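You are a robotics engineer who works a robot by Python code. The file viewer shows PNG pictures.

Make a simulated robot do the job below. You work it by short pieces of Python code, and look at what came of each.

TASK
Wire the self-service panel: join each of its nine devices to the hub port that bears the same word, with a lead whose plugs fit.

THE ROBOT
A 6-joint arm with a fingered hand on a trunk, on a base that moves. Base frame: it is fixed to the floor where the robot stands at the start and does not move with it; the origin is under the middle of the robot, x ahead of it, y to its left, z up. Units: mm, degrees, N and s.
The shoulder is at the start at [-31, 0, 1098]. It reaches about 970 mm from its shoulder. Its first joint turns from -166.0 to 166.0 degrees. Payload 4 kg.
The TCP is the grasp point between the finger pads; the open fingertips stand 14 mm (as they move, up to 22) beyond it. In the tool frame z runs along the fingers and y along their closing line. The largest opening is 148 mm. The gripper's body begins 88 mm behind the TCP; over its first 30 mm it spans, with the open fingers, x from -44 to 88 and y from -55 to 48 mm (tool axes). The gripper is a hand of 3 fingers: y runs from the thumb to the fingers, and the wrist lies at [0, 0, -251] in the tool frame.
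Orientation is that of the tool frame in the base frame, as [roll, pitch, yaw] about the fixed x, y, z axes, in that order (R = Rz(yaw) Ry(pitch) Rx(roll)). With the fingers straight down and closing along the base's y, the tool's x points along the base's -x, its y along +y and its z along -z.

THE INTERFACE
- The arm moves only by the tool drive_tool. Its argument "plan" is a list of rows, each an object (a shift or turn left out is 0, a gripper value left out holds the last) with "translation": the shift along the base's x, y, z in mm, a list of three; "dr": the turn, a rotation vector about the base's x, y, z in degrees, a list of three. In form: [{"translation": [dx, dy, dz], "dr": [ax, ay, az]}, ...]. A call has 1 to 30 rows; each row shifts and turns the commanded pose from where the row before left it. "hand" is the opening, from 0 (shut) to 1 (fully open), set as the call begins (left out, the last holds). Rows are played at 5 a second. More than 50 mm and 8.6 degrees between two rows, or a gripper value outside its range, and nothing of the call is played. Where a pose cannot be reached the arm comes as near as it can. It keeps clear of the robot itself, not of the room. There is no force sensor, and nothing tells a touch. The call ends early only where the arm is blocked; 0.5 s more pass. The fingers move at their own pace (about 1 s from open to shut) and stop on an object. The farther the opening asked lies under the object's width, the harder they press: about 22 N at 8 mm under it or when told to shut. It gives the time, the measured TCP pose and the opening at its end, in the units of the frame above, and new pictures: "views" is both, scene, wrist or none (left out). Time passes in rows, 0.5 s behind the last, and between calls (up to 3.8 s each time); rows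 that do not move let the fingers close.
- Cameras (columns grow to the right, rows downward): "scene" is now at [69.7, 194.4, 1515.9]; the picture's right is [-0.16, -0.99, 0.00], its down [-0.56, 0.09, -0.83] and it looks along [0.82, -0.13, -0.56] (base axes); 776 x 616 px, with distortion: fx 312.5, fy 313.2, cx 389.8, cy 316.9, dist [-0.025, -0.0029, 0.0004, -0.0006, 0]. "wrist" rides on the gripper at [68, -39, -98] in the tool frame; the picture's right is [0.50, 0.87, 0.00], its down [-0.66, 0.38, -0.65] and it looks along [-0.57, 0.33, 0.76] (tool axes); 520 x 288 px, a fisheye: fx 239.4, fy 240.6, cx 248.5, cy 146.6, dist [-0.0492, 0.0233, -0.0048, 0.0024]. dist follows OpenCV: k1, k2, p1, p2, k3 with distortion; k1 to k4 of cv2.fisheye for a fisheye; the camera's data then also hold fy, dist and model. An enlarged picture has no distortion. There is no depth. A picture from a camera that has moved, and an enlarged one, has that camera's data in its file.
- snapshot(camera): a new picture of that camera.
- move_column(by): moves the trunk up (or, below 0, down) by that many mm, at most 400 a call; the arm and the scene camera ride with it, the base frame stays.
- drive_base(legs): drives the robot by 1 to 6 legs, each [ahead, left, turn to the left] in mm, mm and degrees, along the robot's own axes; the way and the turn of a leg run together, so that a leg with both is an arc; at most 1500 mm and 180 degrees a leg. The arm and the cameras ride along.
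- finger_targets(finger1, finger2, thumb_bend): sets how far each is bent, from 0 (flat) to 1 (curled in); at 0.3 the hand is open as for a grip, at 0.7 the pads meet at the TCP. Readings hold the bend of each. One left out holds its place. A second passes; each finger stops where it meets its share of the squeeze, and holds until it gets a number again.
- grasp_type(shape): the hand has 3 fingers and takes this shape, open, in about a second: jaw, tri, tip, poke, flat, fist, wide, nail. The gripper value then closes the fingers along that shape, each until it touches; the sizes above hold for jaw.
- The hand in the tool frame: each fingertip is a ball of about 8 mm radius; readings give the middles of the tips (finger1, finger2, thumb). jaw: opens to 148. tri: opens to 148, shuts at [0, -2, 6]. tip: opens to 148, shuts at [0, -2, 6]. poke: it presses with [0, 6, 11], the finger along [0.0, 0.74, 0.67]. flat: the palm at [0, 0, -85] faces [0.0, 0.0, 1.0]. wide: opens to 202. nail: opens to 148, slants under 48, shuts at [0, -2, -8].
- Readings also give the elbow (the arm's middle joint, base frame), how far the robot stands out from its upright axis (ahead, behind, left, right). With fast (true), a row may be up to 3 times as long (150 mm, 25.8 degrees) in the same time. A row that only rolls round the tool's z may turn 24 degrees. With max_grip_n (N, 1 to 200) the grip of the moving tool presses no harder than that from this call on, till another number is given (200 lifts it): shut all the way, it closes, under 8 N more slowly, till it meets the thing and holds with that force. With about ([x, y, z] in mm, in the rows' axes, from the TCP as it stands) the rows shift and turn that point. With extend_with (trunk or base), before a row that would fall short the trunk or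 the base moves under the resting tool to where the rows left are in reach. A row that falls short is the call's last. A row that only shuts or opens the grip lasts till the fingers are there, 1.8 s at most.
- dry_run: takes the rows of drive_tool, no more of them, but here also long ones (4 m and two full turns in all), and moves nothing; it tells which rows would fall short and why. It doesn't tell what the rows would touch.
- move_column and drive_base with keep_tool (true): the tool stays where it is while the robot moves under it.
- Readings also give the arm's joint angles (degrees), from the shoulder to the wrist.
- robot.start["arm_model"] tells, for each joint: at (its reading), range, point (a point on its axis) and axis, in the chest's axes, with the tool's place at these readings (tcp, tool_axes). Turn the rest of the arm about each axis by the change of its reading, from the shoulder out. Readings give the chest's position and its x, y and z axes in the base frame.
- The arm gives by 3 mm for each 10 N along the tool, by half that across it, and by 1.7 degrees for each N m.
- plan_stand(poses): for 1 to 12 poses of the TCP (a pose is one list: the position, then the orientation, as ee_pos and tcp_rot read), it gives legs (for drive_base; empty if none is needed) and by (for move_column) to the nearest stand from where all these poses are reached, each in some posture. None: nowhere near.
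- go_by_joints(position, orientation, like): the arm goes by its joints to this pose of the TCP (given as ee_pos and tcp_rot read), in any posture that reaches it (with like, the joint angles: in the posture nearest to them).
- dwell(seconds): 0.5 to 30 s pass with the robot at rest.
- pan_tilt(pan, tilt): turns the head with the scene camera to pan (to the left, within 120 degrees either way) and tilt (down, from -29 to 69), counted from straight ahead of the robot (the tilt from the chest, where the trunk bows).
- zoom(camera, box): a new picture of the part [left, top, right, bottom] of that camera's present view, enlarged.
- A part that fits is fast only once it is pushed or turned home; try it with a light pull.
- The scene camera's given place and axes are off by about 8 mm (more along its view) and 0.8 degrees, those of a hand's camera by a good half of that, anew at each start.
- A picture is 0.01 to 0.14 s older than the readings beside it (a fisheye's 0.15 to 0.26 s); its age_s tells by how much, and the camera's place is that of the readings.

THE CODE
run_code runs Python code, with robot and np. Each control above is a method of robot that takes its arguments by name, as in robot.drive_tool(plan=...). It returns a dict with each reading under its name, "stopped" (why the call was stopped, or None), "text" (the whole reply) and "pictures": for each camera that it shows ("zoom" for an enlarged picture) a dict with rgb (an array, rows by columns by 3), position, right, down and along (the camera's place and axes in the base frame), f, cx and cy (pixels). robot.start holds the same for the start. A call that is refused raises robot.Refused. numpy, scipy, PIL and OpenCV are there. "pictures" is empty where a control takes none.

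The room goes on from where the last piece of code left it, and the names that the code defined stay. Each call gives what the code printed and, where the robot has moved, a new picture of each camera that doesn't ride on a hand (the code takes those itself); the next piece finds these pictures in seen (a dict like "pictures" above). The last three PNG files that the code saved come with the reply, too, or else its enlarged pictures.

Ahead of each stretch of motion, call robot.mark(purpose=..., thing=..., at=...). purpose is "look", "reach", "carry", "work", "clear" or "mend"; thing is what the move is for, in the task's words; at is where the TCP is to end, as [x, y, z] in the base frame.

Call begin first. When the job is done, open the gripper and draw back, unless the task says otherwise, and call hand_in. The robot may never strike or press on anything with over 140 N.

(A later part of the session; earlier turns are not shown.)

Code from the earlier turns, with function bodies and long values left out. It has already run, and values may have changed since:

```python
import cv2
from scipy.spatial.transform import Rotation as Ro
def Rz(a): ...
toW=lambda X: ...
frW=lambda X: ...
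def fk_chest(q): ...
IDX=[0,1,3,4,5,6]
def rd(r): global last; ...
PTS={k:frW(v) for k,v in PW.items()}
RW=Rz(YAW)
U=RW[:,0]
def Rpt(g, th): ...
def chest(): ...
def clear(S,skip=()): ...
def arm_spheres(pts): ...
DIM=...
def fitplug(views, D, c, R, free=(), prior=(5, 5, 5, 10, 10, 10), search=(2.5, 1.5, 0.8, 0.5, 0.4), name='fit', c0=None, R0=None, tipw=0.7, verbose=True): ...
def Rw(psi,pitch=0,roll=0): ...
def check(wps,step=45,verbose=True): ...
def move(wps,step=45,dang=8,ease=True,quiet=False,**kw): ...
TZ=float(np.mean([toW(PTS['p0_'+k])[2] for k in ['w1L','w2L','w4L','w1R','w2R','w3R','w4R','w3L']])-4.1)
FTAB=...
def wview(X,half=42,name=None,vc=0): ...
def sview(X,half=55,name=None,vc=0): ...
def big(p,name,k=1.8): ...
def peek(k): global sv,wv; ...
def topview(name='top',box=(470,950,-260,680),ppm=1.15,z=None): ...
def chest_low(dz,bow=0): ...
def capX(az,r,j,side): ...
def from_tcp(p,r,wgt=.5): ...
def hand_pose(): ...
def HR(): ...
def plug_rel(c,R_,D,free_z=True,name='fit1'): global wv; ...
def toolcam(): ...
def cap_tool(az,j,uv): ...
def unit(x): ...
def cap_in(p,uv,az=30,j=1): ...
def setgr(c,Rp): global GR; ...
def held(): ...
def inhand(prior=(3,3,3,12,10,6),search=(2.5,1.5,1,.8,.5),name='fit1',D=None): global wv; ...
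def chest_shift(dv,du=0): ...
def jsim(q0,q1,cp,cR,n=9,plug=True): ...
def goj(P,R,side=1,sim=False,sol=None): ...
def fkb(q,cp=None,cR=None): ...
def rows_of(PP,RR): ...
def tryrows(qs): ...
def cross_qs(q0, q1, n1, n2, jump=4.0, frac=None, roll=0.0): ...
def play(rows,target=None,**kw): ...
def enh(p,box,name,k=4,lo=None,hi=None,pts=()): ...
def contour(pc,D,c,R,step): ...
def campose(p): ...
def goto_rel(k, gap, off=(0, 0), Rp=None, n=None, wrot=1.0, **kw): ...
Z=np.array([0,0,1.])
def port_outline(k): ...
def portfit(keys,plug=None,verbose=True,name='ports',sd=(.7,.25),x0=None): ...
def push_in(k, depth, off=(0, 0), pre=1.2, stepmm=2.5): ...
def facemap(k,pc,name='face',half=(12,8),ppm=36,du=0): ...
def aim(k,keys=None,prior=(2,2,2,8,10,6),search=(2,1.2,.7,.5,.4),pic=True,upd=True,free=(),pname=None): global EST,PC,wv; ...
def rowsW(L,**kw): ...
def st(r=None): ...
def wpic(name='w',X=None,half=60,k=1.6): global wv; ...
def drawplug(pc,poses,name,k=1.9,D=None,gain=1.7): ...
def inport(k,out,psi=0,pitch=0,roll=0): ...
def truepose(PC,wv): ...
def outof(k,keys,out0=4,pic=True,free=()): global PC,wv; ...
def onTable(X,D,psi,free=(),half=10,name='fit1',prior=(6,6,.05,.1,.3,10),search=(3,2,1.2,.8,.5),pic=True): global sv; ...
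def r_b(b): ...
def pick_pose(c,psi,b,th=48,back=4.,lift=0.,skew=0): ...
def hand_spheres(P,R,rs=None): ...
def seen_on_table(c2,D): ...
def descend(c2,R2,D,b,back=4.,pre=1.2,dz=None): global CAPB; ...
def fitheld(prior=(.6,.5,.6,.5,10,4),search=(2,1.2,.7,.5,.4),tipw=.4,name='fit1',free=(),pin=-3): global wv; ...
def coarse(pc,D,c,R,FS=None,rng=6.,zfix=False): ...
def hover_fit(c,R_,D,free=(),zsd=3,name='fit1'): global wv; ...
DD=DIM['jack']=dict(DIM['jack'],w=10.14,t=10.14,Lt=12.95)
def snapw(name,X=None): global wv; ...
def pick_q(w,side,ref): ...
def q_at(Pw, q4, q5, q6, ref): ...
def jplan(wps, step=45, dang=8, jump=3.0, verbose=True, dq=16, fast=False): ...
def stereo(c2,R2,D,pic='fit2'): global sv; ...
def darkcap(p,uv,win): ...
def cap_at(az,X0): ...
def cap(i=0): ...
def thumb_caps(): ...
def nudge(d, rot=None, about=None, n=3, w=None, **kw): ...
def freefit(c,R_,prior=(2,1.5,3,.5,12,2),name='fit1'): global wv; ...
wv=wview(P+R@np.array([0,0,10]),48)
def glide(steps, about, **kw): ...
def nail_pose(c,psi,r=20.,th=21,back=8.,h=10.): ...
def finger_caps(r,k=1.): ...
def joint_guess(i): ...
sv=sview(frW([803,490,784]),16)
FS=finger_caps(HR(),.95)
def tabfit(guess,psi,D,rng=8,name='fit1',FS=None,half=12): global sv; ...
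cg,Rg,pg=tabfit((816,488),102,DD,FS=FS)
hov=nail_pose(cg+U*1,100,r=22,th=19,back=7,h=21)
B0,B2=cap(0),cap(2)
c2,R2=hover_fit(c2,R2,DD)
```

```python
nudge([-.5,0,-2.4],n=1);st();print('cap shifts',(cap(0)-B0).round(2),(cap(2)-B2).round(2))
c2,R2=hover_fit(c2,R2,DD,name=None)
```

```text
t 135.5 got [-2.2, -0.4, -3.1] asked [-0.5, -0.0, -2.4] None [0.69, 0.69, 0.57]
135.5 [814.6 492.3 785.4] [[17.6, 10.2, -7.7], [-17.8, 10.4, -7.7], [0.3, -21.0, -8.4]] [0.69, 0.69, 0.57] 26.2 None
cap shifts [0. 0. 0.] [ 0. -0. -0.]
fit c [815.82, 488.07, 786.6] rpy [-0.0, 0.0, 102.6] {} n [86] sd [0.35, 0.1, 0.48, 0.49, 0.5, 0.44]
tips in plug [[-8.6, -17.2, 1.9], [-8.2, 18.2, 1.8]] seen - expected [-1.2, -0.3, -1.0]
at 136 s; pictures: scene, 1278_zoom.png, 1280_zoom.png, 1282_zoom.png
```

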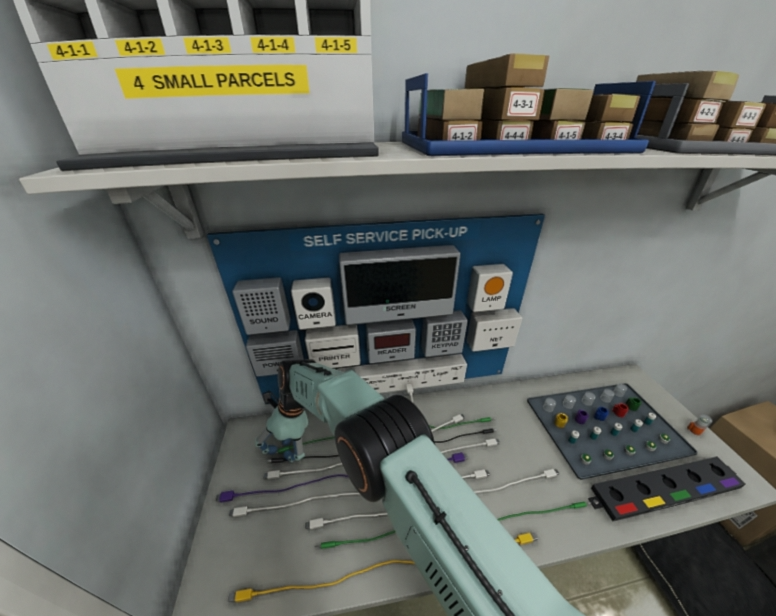

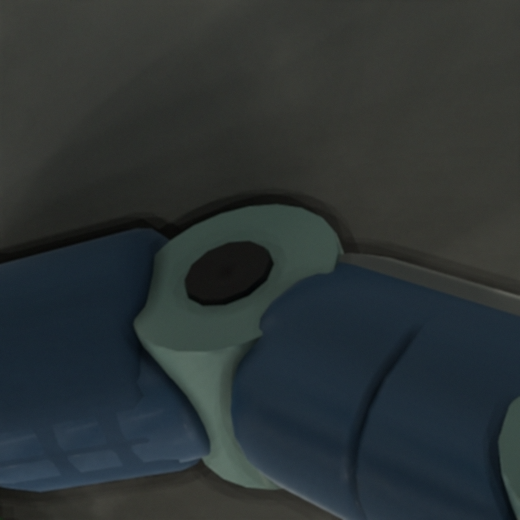

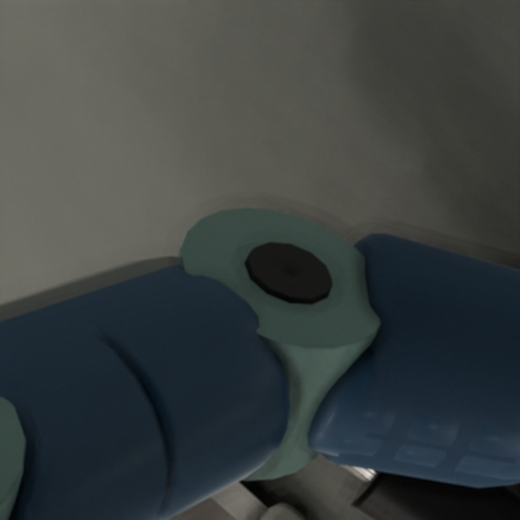

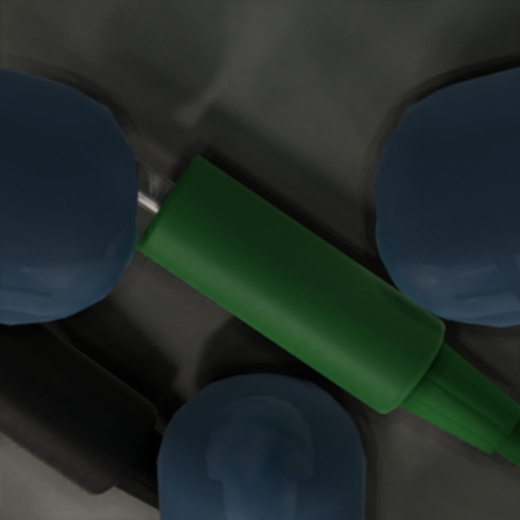

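```python
nudge([0,0,-1.6],n=1);st();print('cap shifts',(cap(0)-B0).round(2),(cap(2)-B2).round(2))
c2,R2=hover_fit(c2,R2,DD);big(wv,'w',1.5)
```

```text
t 135.9 got [-0.1, -0.2, -0.4] asked [0.0, 0.0, -1.6] None [0.69, 0.69, 0.57]
135.9 [814.5 492.  785. ] [[17.6, 10.2, -7.7], [-17.8, 10.4, -7.7], [-0.1, -19.6, -8.0]] [0.69, 0.69, 0.57] 25.4 None
cap shifts [-0. -0.  0.] [-0.  0.  0.]
fit c [815.56, 488.09, 786.69] rpy [-0.0, 0.0, 102.6] {} n [79] sd [0.34, 0.12, 0.47, 0.49, 0.5, 0.43]
tips in plug [[-8.9, -17.3, 1.4], [-8.4, 18.1, 1.3]] seen - expected [-0.3, 0.0, 0.1]
at 136 s; pictures: scene, fit1.png, w.png
```

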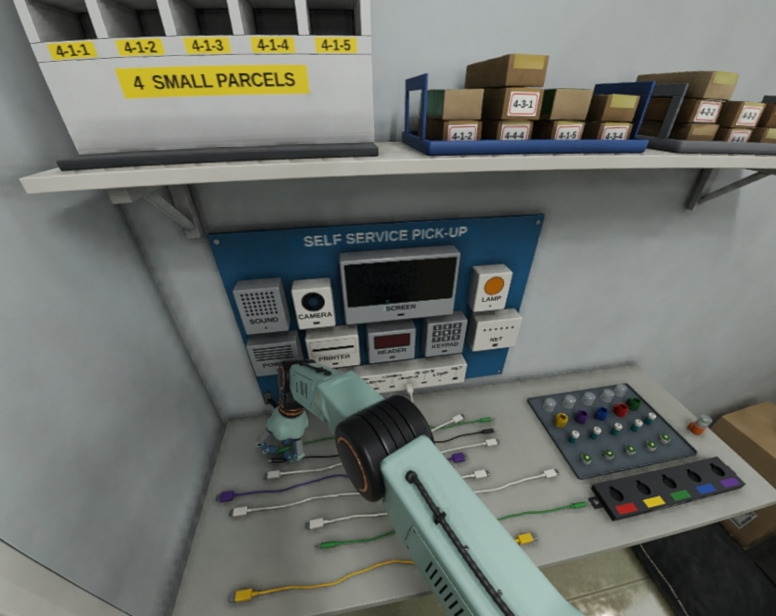

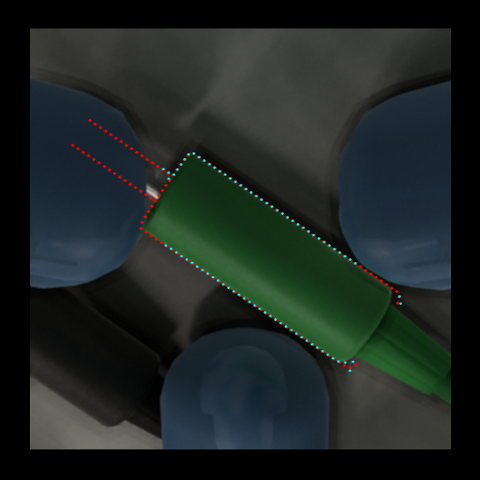

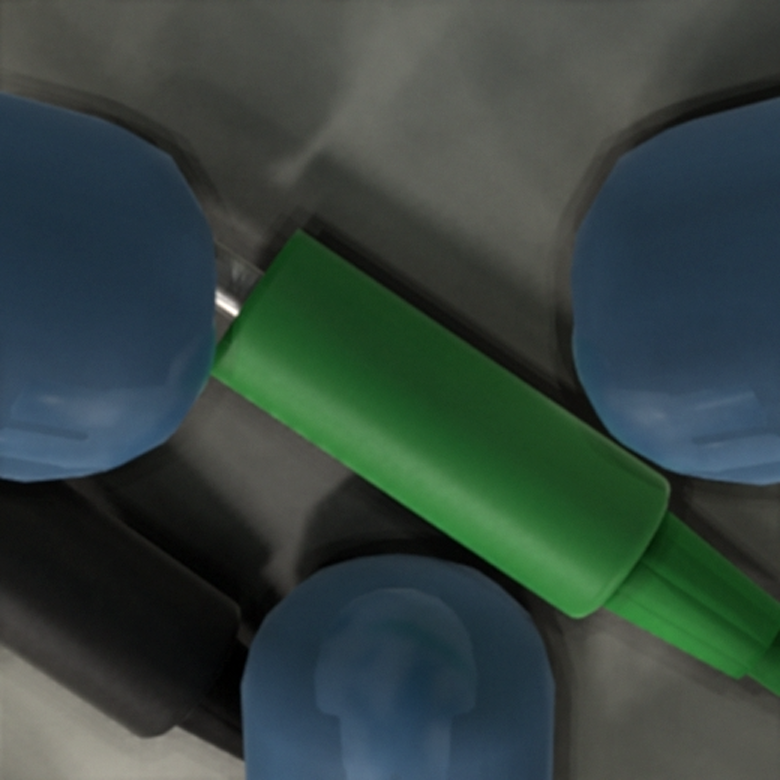

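```python
r=rd(robot.drive_tool(plan=[{'translation':[0,0,-.5]},{'translation':[0,0,-.5]},{'translation':[0,0,0]},{'translation':[0,0,0]}],hand=0,max_grip_n=6));st()
c3,R3=freefit(c2,R2,prior=(3,1.5,3,.5,12,2));big(wv,'w',1.5);sv=sview(c3+Z*8,18);big(sv,'s',1.1)
```

```text
137.7 [815.3 492.9 784.1] [[10.4, 4.9, -7.7], [-11.1, 5.2, -7.3], [0.3, -15.1, -8.9]] [0.73, 0.73, 0.59] 12.0 None
fit c [814.19, 486.93, 785.8] rpy [-0.0, 2.9, 102.4] {} n [45] sd [0.51, 0.17, 0.71, 2.57, 0.51, 1.79]
tips in plug [[-2.3, -11.6, 3.9], [-2.2, 9.9, 3.4], [15.9, -1.8, 12.5]]
at 138 s; pictures: scene, fit1.png, w.png, s.png
```

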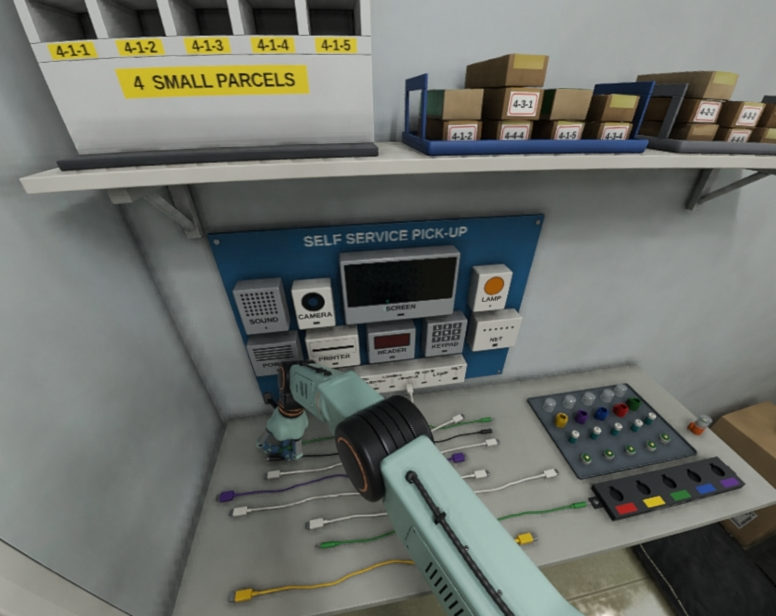

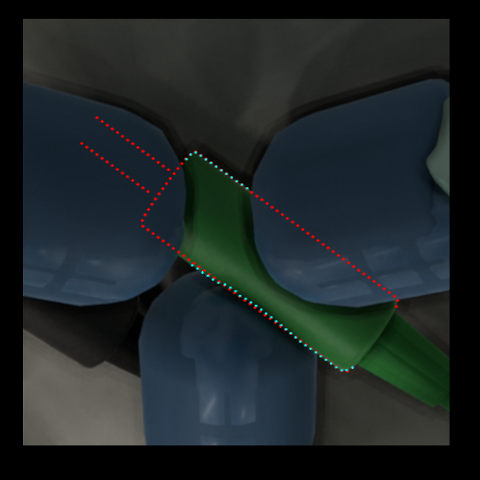

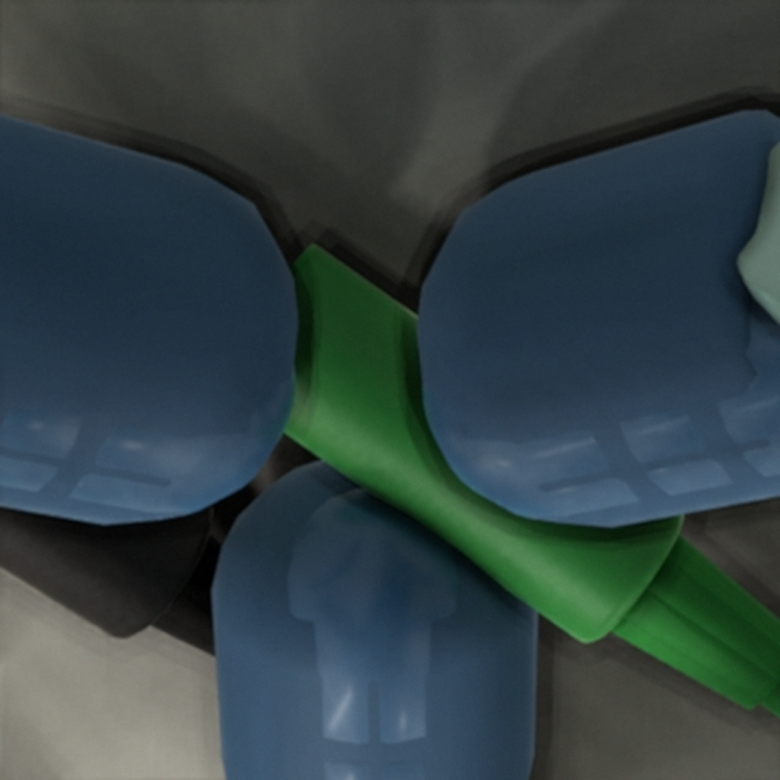

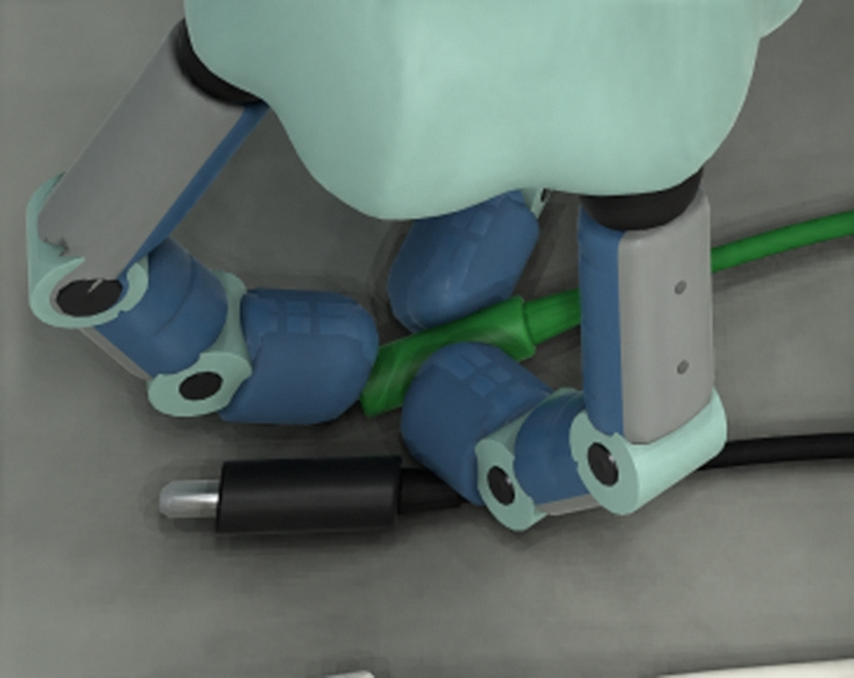

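```python
P,R=hand_pose();g0=R.T@(c3-P)
rowsW([[0,0,2],[0,0,3],[0,0,3]]);st()
P,R=hand_pose();wv=wview(P+R@g0,45);big(wv,'w',1.5);sv=sview(P,18);big(sv,'s',1.1)
```

```text
t 138.6 None [0.73, 0.73, 0.59]
138.6 [814.8 491.6 788.8] [[10.4, 4.9, -7.7], [-11.1, 5.2, -7.3], [0.3, -15.1, -8.9]] [0.73, 0.73, 0.59] 12.0 None
at 139 s; pictures: scene, w.png, s.png
```

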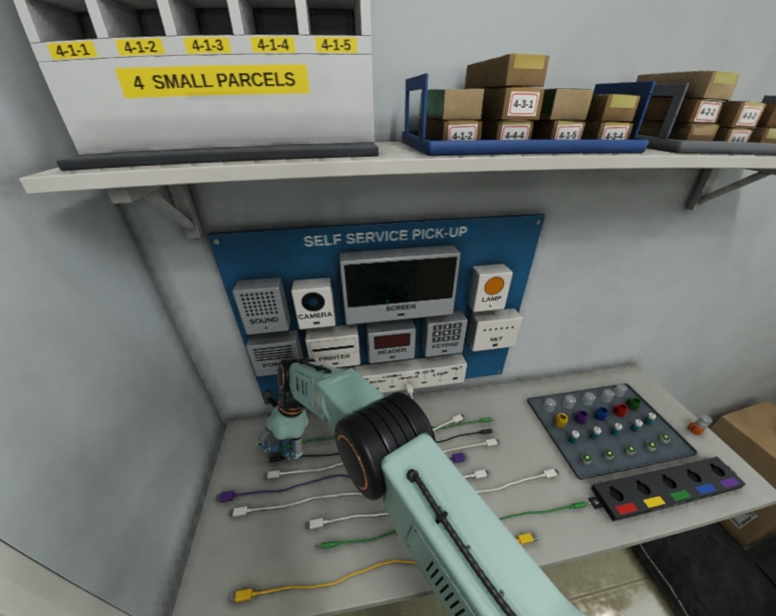

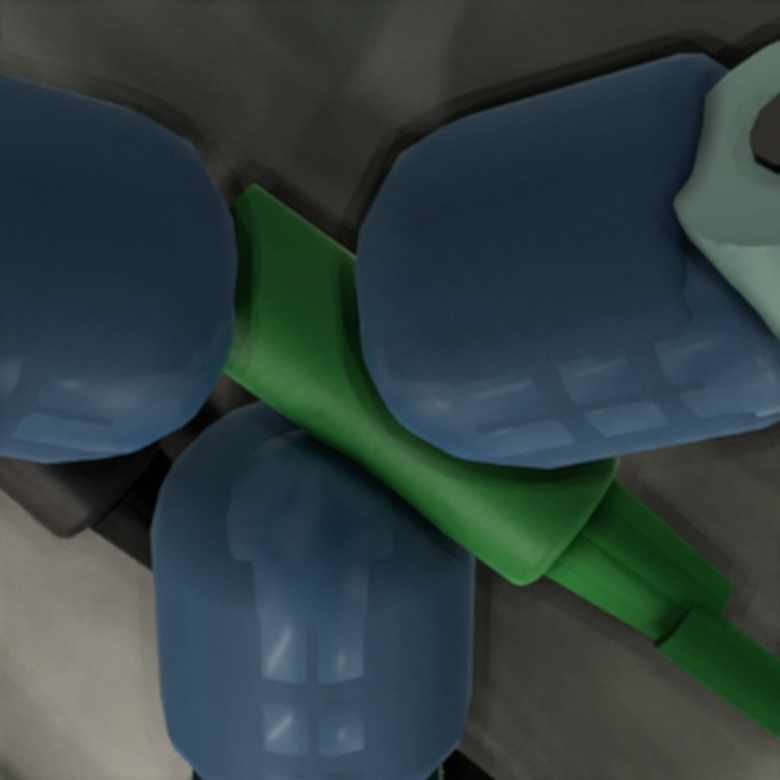

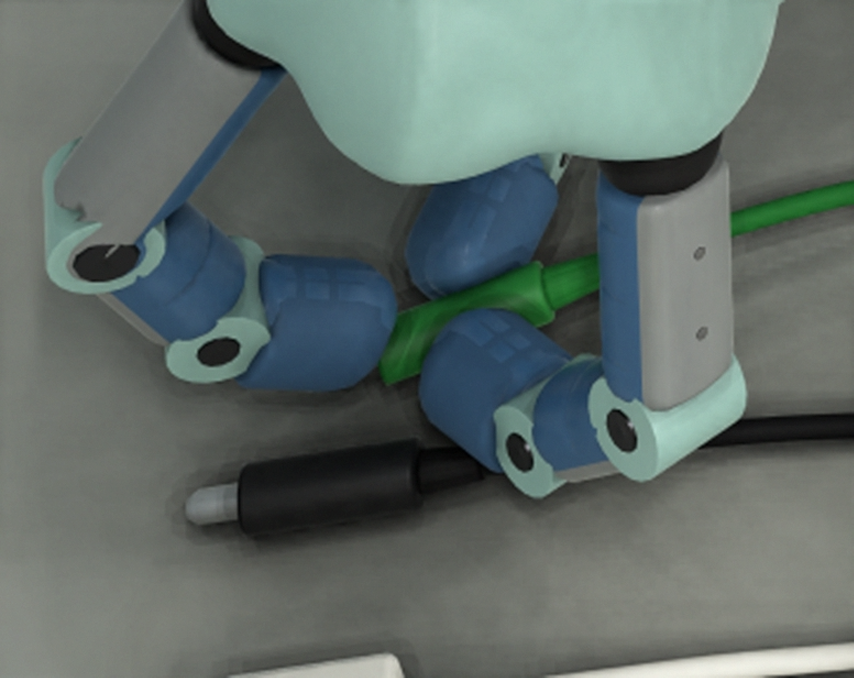

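```python
robot.mark(purpose='carry',thing='green jack lead, plug to hub port SOUND',at=(PTS['hSOUND']-U*25).tolist())
def tool_n(Pw,psi,th,pin=(0,5,-8),roll=0):
    R=RW@Rz(psi)@Ro.from_euler('x',roll,degrees=True).as_matrix()@Rpt(-90,th);return frW(Pw)-R@np.array(pin,float),R
RS=(12,12,15)
w=[tool_n([812,484,808],98,24),tool_n([790,480,822],84,45)]
check(w);r=move(w,step=14,dang=6);st()
P,R=hand_pose();wv=wview(P+R@g0,45);big(wv,'w0',1.2)
r=rd(robot.drive_tool(plan=[{'translation':[0,0,0]}]*2,hand=0,max_grip_n=14));st()
P,R=hand_pose();wv=wview(P+R@g0,45);big(wv,'w1',1.2);sv=sview(P,18);big(sv,'s',1.1)
```

```text
rows 5 ikerr 0.0 clear {'hub': 34.0, 'low': 5.6, 'up': 37.0, 'wall': 34.1, 'table': -8.0} qend [-20.  54.  78.  69.  40.  60.] max dq [ 2.  4. 10. 15.  6. 12.] min|q5| 40
t 140.4 at [791.2 488.9 820.3] err [ 0.3 -0.2  0.4] [0.11, 0.09, -0.13] q [-20.  54.  78.  69.  40.  60.] bend [0.73, 0.73, 0.59]
140.4 [791.2 488.9 820.3] [[10.4, 4.9, -7.7], [-11.1, 5.2, -7.3], [0.3, -15.1, -8.9]] [0.73, 0.73, 0.59] 11.7 None
140.9 [791.1 489.2 820.2] [[8.9, 4.8, -8.5], [-10.8, 5.1, -9.5], [-0.5, -13.8, -9.9]] [0.73, 0.73, 0.6] 10.6 None
at 141 s; pictures: scene, w0.png, w1.png, s.png
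```

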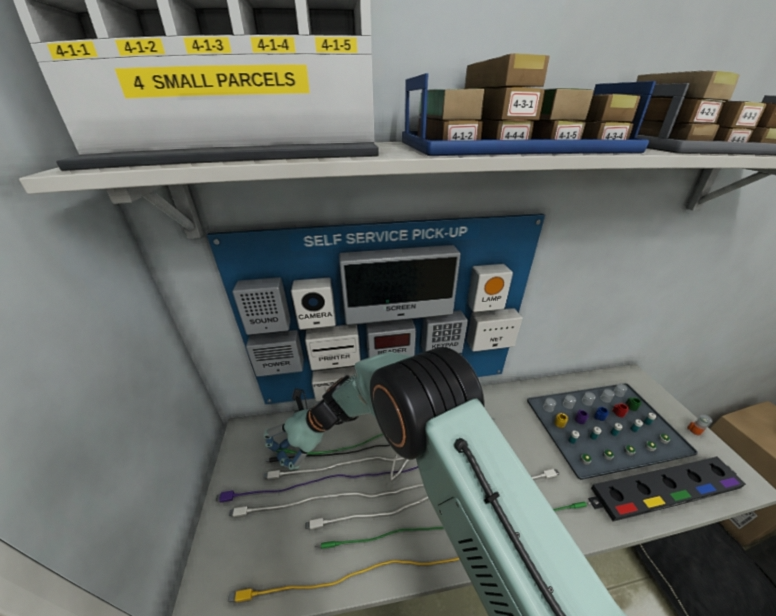

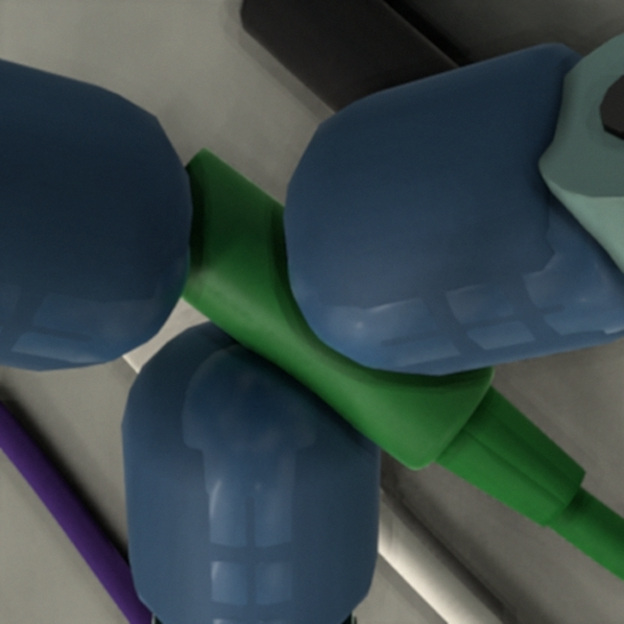

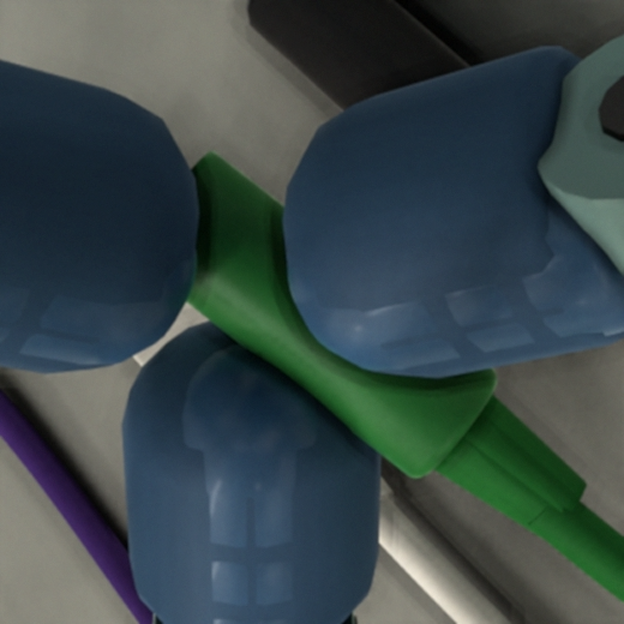

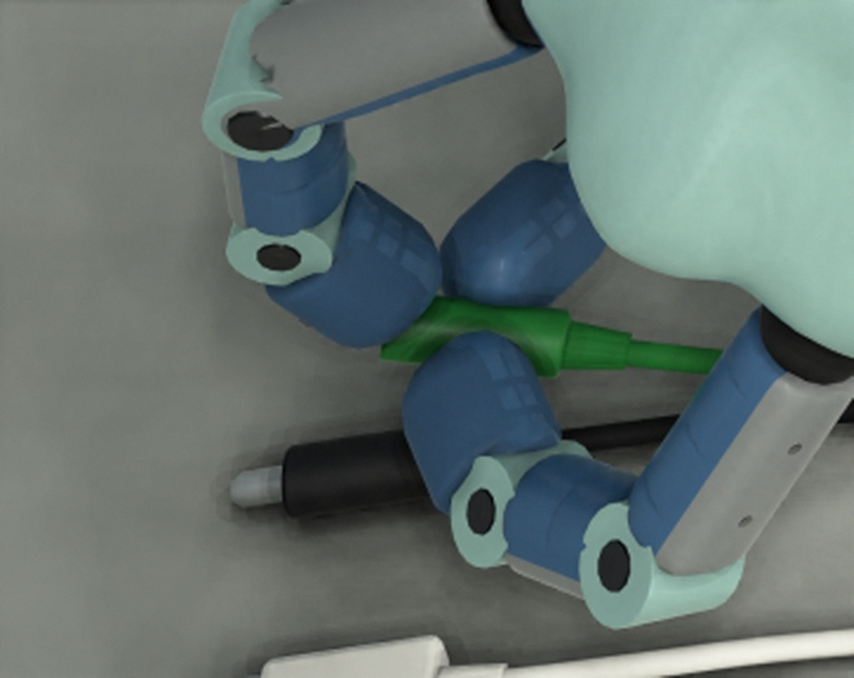

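```python
import inspect
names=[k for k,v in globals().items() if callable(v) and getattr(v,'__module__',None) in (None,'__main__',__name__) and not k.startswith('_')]
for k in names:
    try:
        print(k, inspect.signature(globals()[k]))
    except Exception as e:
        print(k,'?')
s=robot.snapshot(camera='wrist')
print(s['text'])
from PIL import Image
Image.fromarray(s['pictures']['wrist']['rgb']).resize((1560,864),Image.LANCZOS).save('w.png')
s2=robot.snapshot(camera='scene')
Image.fromarray(s2['pictures']['scene']['rgb']).resize((1552,1232),Image.LANCZOS).save('s.png')
```

```text
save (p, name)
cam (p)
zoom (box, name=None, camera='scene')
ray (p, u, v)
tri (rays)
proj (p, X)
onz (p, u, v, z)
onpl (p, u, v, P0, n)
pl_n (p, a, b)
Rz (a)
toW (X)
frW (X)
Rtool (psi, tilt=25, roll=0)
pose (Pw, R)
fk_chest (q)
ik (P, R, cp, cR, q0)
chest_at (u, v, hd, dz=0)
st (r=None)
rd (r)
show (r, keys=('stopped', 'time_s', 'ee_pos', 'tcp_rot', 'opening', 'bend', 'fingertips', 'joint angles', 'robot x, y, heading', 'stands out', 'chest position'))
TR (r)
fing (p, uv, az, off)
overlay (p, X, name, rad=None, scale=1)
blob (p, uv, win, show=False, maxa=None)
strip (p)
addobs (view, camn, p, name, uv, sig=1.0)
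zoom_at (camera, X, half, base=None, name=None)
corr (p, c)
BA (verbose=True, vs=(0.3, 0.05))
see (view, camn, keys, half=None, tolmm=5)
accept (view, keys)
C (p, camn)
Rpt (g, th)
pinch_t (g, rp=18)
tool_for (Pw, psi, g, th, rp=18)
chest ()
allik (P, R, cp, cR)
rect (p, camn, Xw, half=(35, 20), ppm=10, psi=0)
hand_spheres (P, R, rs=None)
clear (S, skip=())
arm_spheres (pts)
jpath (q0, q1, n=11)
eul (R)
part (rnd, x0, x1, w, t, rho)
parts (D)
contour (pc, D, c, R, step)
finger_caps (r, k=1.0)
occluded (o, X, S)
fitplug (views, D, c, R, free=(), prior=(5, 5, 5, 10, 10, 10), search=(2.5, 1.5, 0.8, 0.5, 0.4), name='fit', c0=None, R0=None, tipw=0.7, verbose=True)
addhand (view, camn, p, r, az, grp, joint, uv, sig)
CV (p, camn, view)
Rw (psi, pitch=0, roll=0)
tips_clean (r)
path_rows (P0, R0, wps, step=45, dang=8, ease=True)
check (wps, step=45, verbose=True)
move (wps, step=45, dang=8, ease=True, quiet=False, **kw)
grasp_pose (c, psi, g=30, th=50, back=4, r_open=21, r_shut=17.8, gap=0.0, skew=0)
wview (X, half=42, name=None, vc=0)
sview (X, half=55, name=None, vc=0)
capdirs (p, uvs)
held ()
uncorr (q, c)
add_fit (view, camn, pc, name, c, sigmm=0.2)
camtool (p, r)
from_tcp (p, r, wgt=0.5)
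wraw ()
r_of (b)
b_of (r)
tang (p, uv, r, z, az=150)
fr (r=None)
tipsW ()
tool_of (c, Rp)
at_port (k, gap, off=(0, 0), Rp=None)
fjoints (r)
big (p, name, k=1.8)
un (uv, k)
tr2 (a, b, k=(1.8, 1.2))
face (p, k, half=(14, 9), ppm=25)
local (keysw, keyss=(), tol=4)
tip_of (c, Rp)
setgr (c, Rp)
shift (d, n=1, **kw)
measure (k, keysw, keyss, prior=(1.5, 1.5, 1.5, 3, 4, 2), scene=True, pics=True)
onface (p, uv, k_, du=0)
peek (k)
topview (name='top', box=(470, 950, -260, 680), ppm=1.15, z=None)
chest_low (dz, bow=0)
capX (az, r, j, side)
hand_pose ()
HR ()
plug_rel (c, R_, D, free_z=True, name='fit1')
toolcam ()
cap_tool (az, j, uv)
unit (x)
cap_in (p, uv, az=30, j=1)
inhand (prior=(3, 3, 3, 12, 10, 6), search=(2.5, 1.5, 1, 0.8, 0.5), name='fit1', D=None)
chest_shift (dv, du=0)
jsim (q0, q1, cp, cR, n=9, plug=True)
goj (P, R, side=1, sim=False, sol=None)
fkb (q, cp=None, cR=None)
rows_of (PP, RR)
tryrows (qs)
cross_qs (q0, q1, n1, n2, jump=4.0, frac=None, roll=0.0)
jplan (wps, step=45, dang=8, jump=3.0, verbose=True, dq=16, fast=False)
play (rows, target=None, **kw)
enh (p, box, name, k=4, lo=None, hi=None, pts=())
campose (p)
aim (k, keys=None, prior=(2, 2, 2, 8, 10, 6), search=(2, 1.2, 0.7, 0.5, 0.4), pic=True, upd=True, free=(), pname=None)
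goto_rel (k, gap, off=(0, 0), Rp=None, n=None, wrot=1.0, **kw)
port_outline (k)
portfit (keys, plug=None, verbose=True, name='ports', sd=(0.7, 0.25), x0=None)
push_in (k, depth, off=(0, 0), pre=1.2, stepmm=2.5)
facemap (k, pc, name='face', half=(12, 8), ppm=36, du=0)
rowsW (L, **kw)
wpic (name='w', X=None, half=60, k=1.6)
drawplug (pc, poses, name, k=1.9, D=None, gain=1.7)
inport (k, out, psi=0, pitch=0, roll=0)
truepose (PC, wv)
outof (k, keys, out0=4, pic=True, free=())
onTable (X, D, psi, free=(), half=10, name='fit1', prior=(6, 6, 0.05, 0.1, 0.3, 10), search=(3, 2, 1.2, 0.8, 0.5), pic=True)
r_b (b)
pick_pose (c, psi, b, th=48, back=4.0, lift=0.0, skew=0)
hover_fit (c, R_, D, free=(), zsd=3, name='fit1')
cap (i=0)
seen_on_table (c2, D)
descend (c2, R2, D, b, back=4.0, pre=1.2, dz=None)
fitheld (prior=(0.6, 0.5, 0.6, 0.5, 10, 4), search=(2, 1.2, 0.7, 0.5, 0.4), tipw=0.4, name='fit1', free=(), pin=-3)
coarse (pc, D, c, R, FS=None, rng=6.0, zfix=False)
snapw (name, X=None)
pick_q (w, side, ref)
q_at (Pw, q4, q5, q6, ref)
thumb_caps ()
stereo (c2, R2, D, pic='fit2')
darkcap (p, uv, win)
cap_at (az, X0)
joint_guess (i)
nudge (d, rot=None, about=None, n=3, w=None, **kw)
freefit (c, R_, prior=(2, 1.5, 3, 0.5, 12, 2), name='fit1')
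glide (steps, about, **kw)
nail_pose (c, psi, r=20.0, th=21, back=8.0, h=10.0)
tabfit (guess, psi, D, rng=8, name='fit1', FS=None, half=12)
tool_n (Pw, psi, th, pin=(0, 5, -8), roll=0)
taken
at 141 s; pictures: w.png, s.png
```

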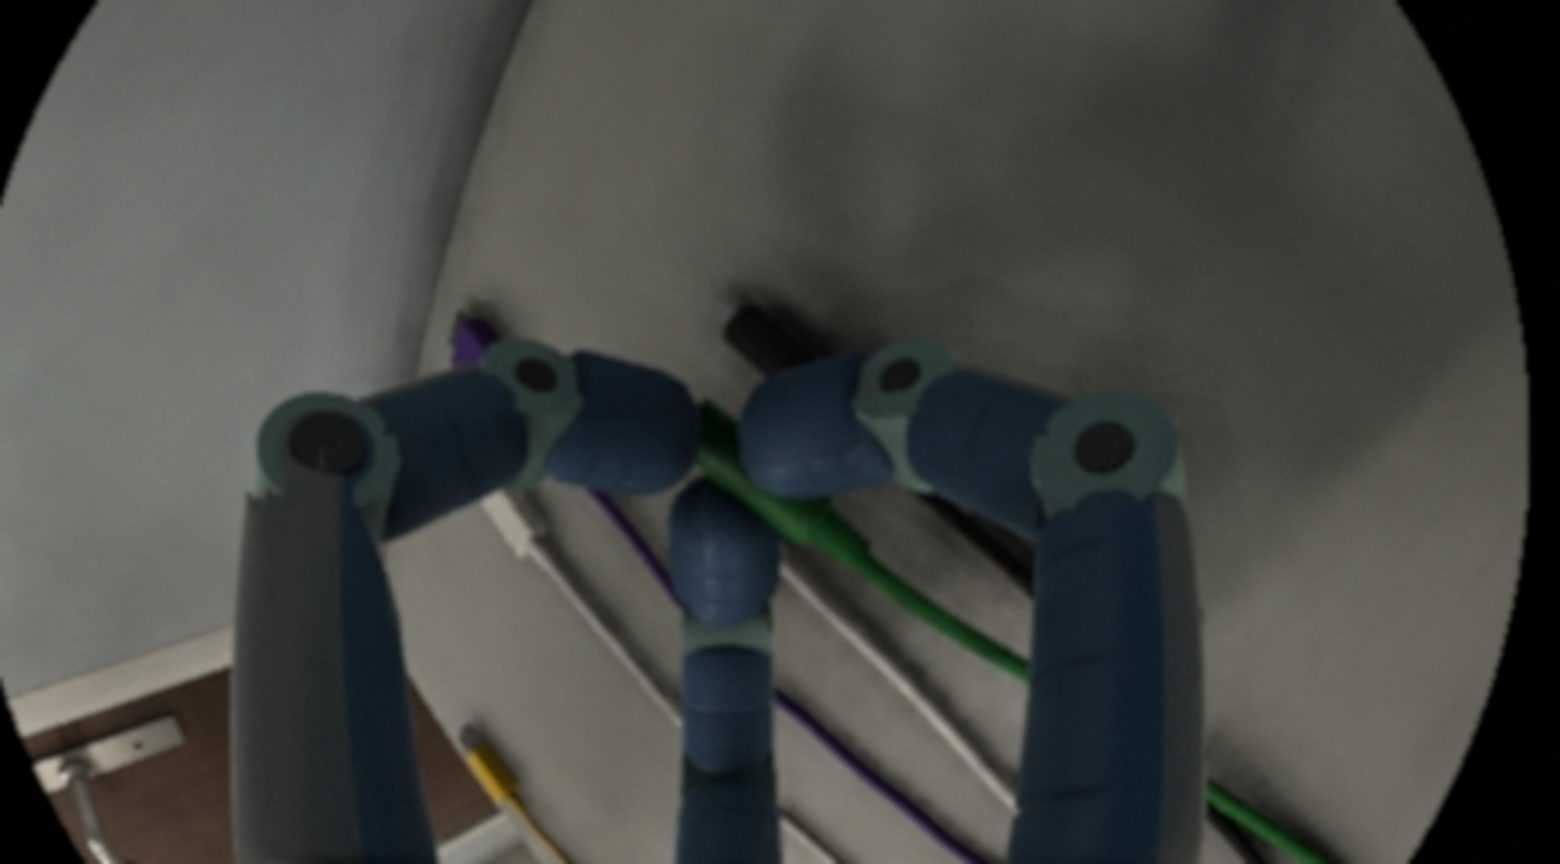

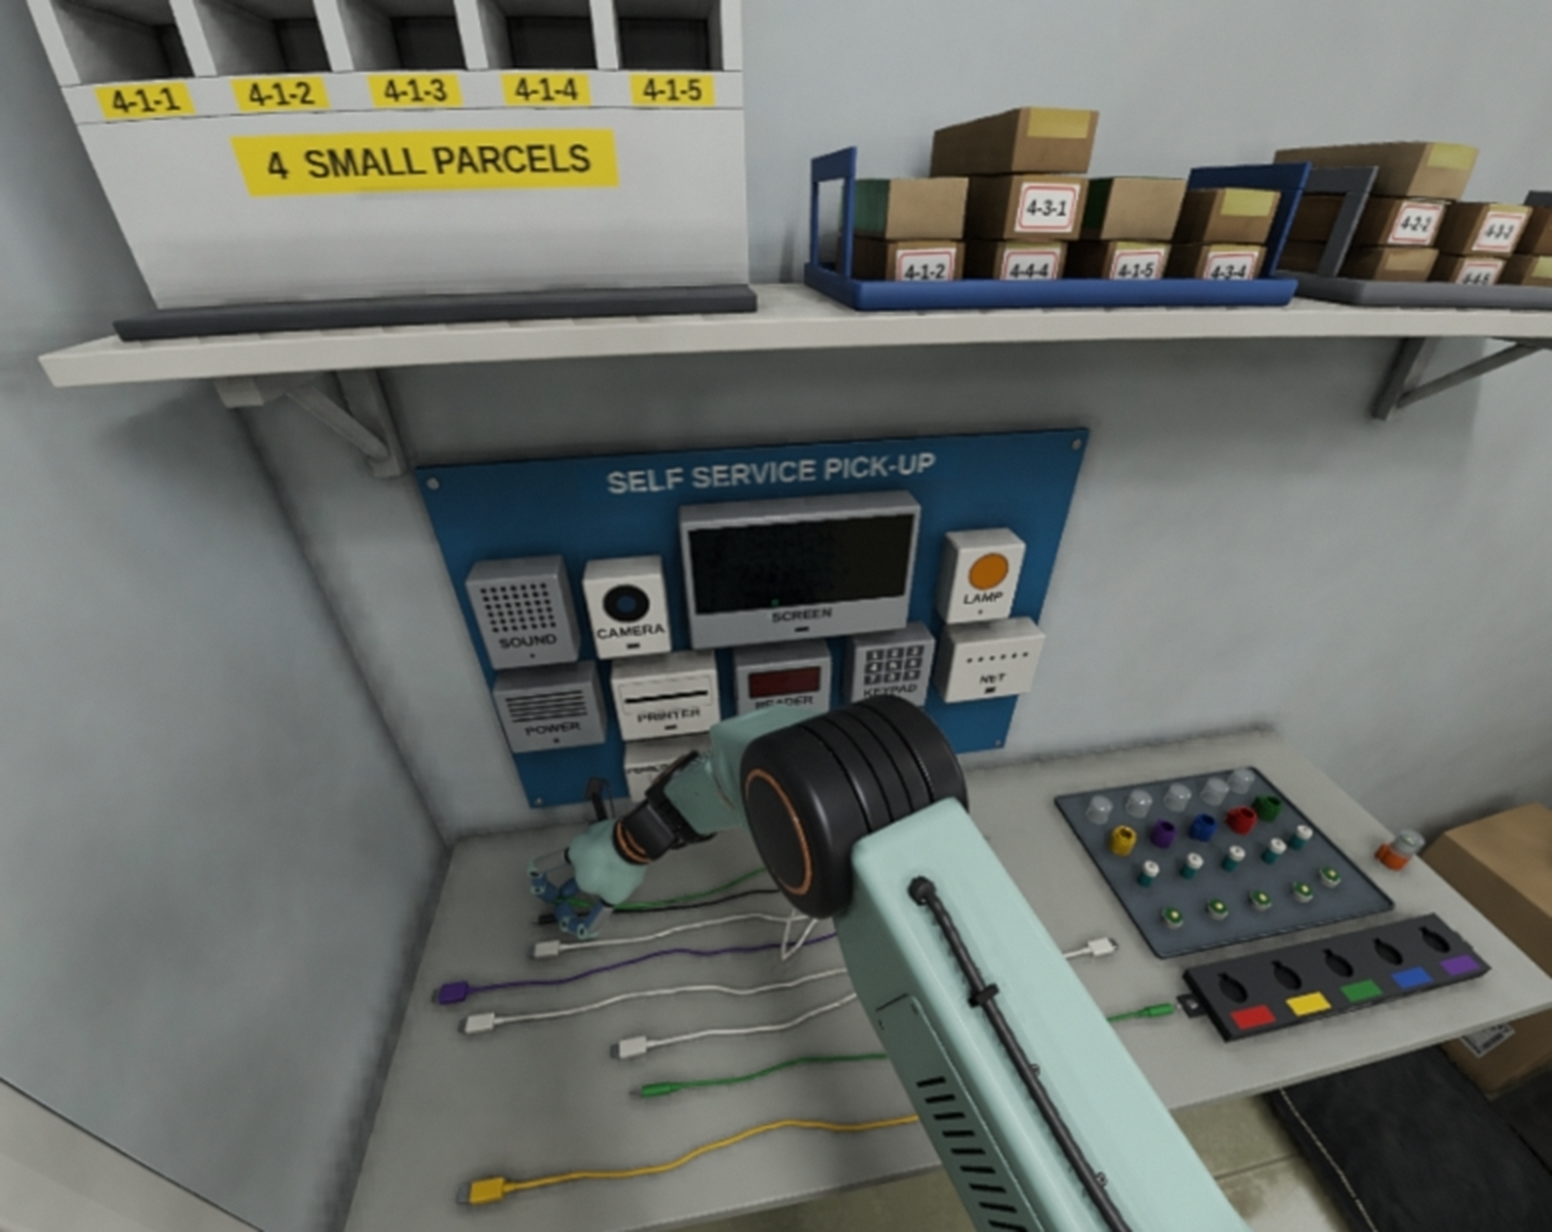

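```python
import inspect
print(np.round(FTAB,1))
P,R=hand_pose()
wv=wview(P+R@np.array([0,0,-5.]),32)
im=np.clip(255*(wv['rgb']/110.)**.7,0,255).astype(np.uint8)
Image.fromarray(im).resize((1100,int(1100*im.shape[0]/im.shape[1])),Image.BICUBIC).save('a.png')
sv=sview(P+R@np.array([0,0,-10.]),26)
im=np.clip(255*(sv['rgb']/160.)**.7,0,255).astype(np.uint8)
Image.fromarray(im).resize((1000,int(1000*im.shape[0]/im.shape[1])),Image.BICUBIC).save('b.png')
```

```text
[[-10.7   7.9 -12.1  33.6 -35.7 -12.1]
 [ 11.8  24.4 -13.1  45.3 -38.4   6. ]
 [ 33.   47.7  -8.8  56.8 -41.7   6. ]
 [ 82.   80.  -15.   68.  -52.    6. ]]
at 141 s; pictures: a.png, b.png
```

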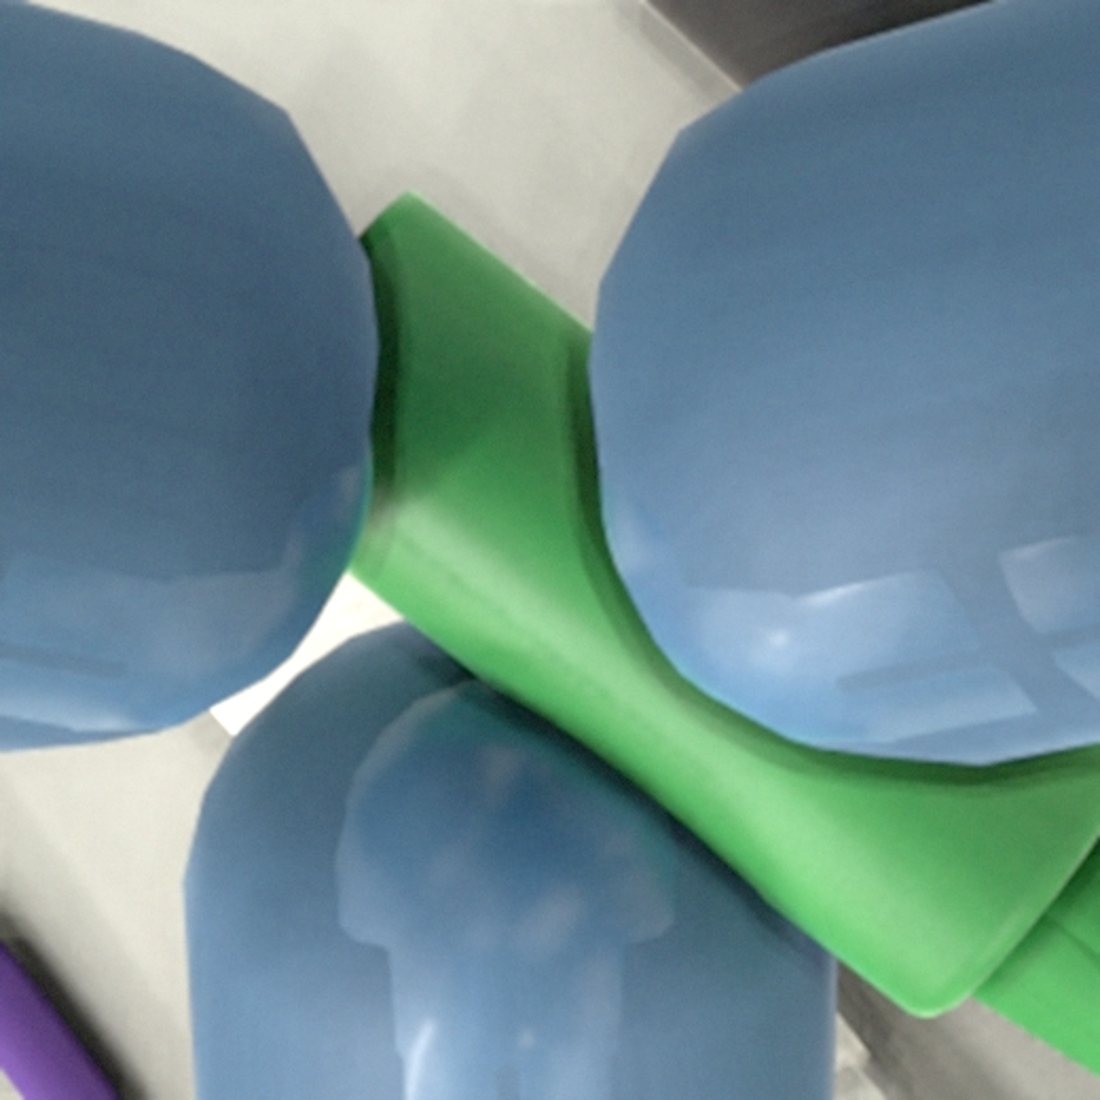

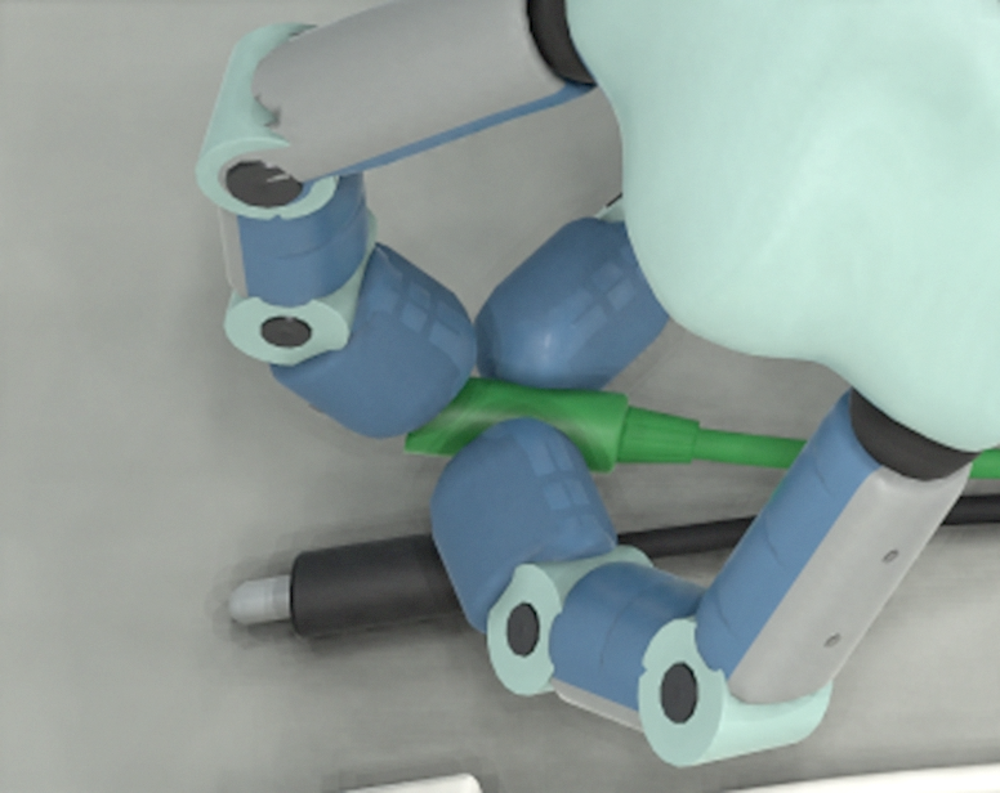

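```python
def tip_t(): return np.array(last['fingertips'])
def fit_in(th,g,prior=(3,1.,3,.5,15,3),name='fit1',half=40):
    # fit the held plug, thumb in front, starting from pitch th and centre g in the tool frame
    P,R=hand_pose();Rp=R@Rpt(-90,th).T;c2,R2=freefit(P+R@np.array(g,float),Rp,prior=prior,name=name)
    d=R.T@R2[:,0];g2=R.T@(c2-P);print('in tool: centre',g2.round(1).tolist(),'th_eff',round(float(np.degrees(np.arctan2(d[2],-d[1]))),1),'skew',round(float(np.degrees(np.arcsin(d[0]))),1))
    return c2,R2
def look2(half=40,g=(0,0,0.)):
    global wv,sv
    P,R=hand_pose();wv=wview(P+R@np.array(g,float),half);sv=sview(P+R@np.array(g,float),half*.6)
    a=np.clip(255*(wv['rgb']/120.)**.7,0,255).astype(np.uint8);b=np.clip(255*(sv['rgb']/170.)**.75,0,255).astype(np.uint8)
    a=cv2.resize(a,(int(760*a.shape[1]/a.shape[0]),760),interpolation=cv2.INTER_CUBIC);b=cv2.resize(b,(int(760*b.shape[1]/b.shape[0]),760),interpolation=cv2.INTER_CUBIC)
    Image.fromarray(np.hstack([a,b])).save('two.png')
robot.mark(purpose='carry',thing='green lead, plug for hub SOUND',at=[float(x) for x in last['ee_pos']])
r=rd(robot.finger_targets(thumb_bend=0.6));print(r['stopped'],r['shape'],r['bend'],r['fingertips'])
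look2()
```

```text
None fingers [0.73, 0.73, 0.6] [[9.8, 1.9, -7.5], [-10.7, 2.9, -8.2], [0.2, -19.8, -2.1]]
at 142 s; pictures: scene, two.png
```

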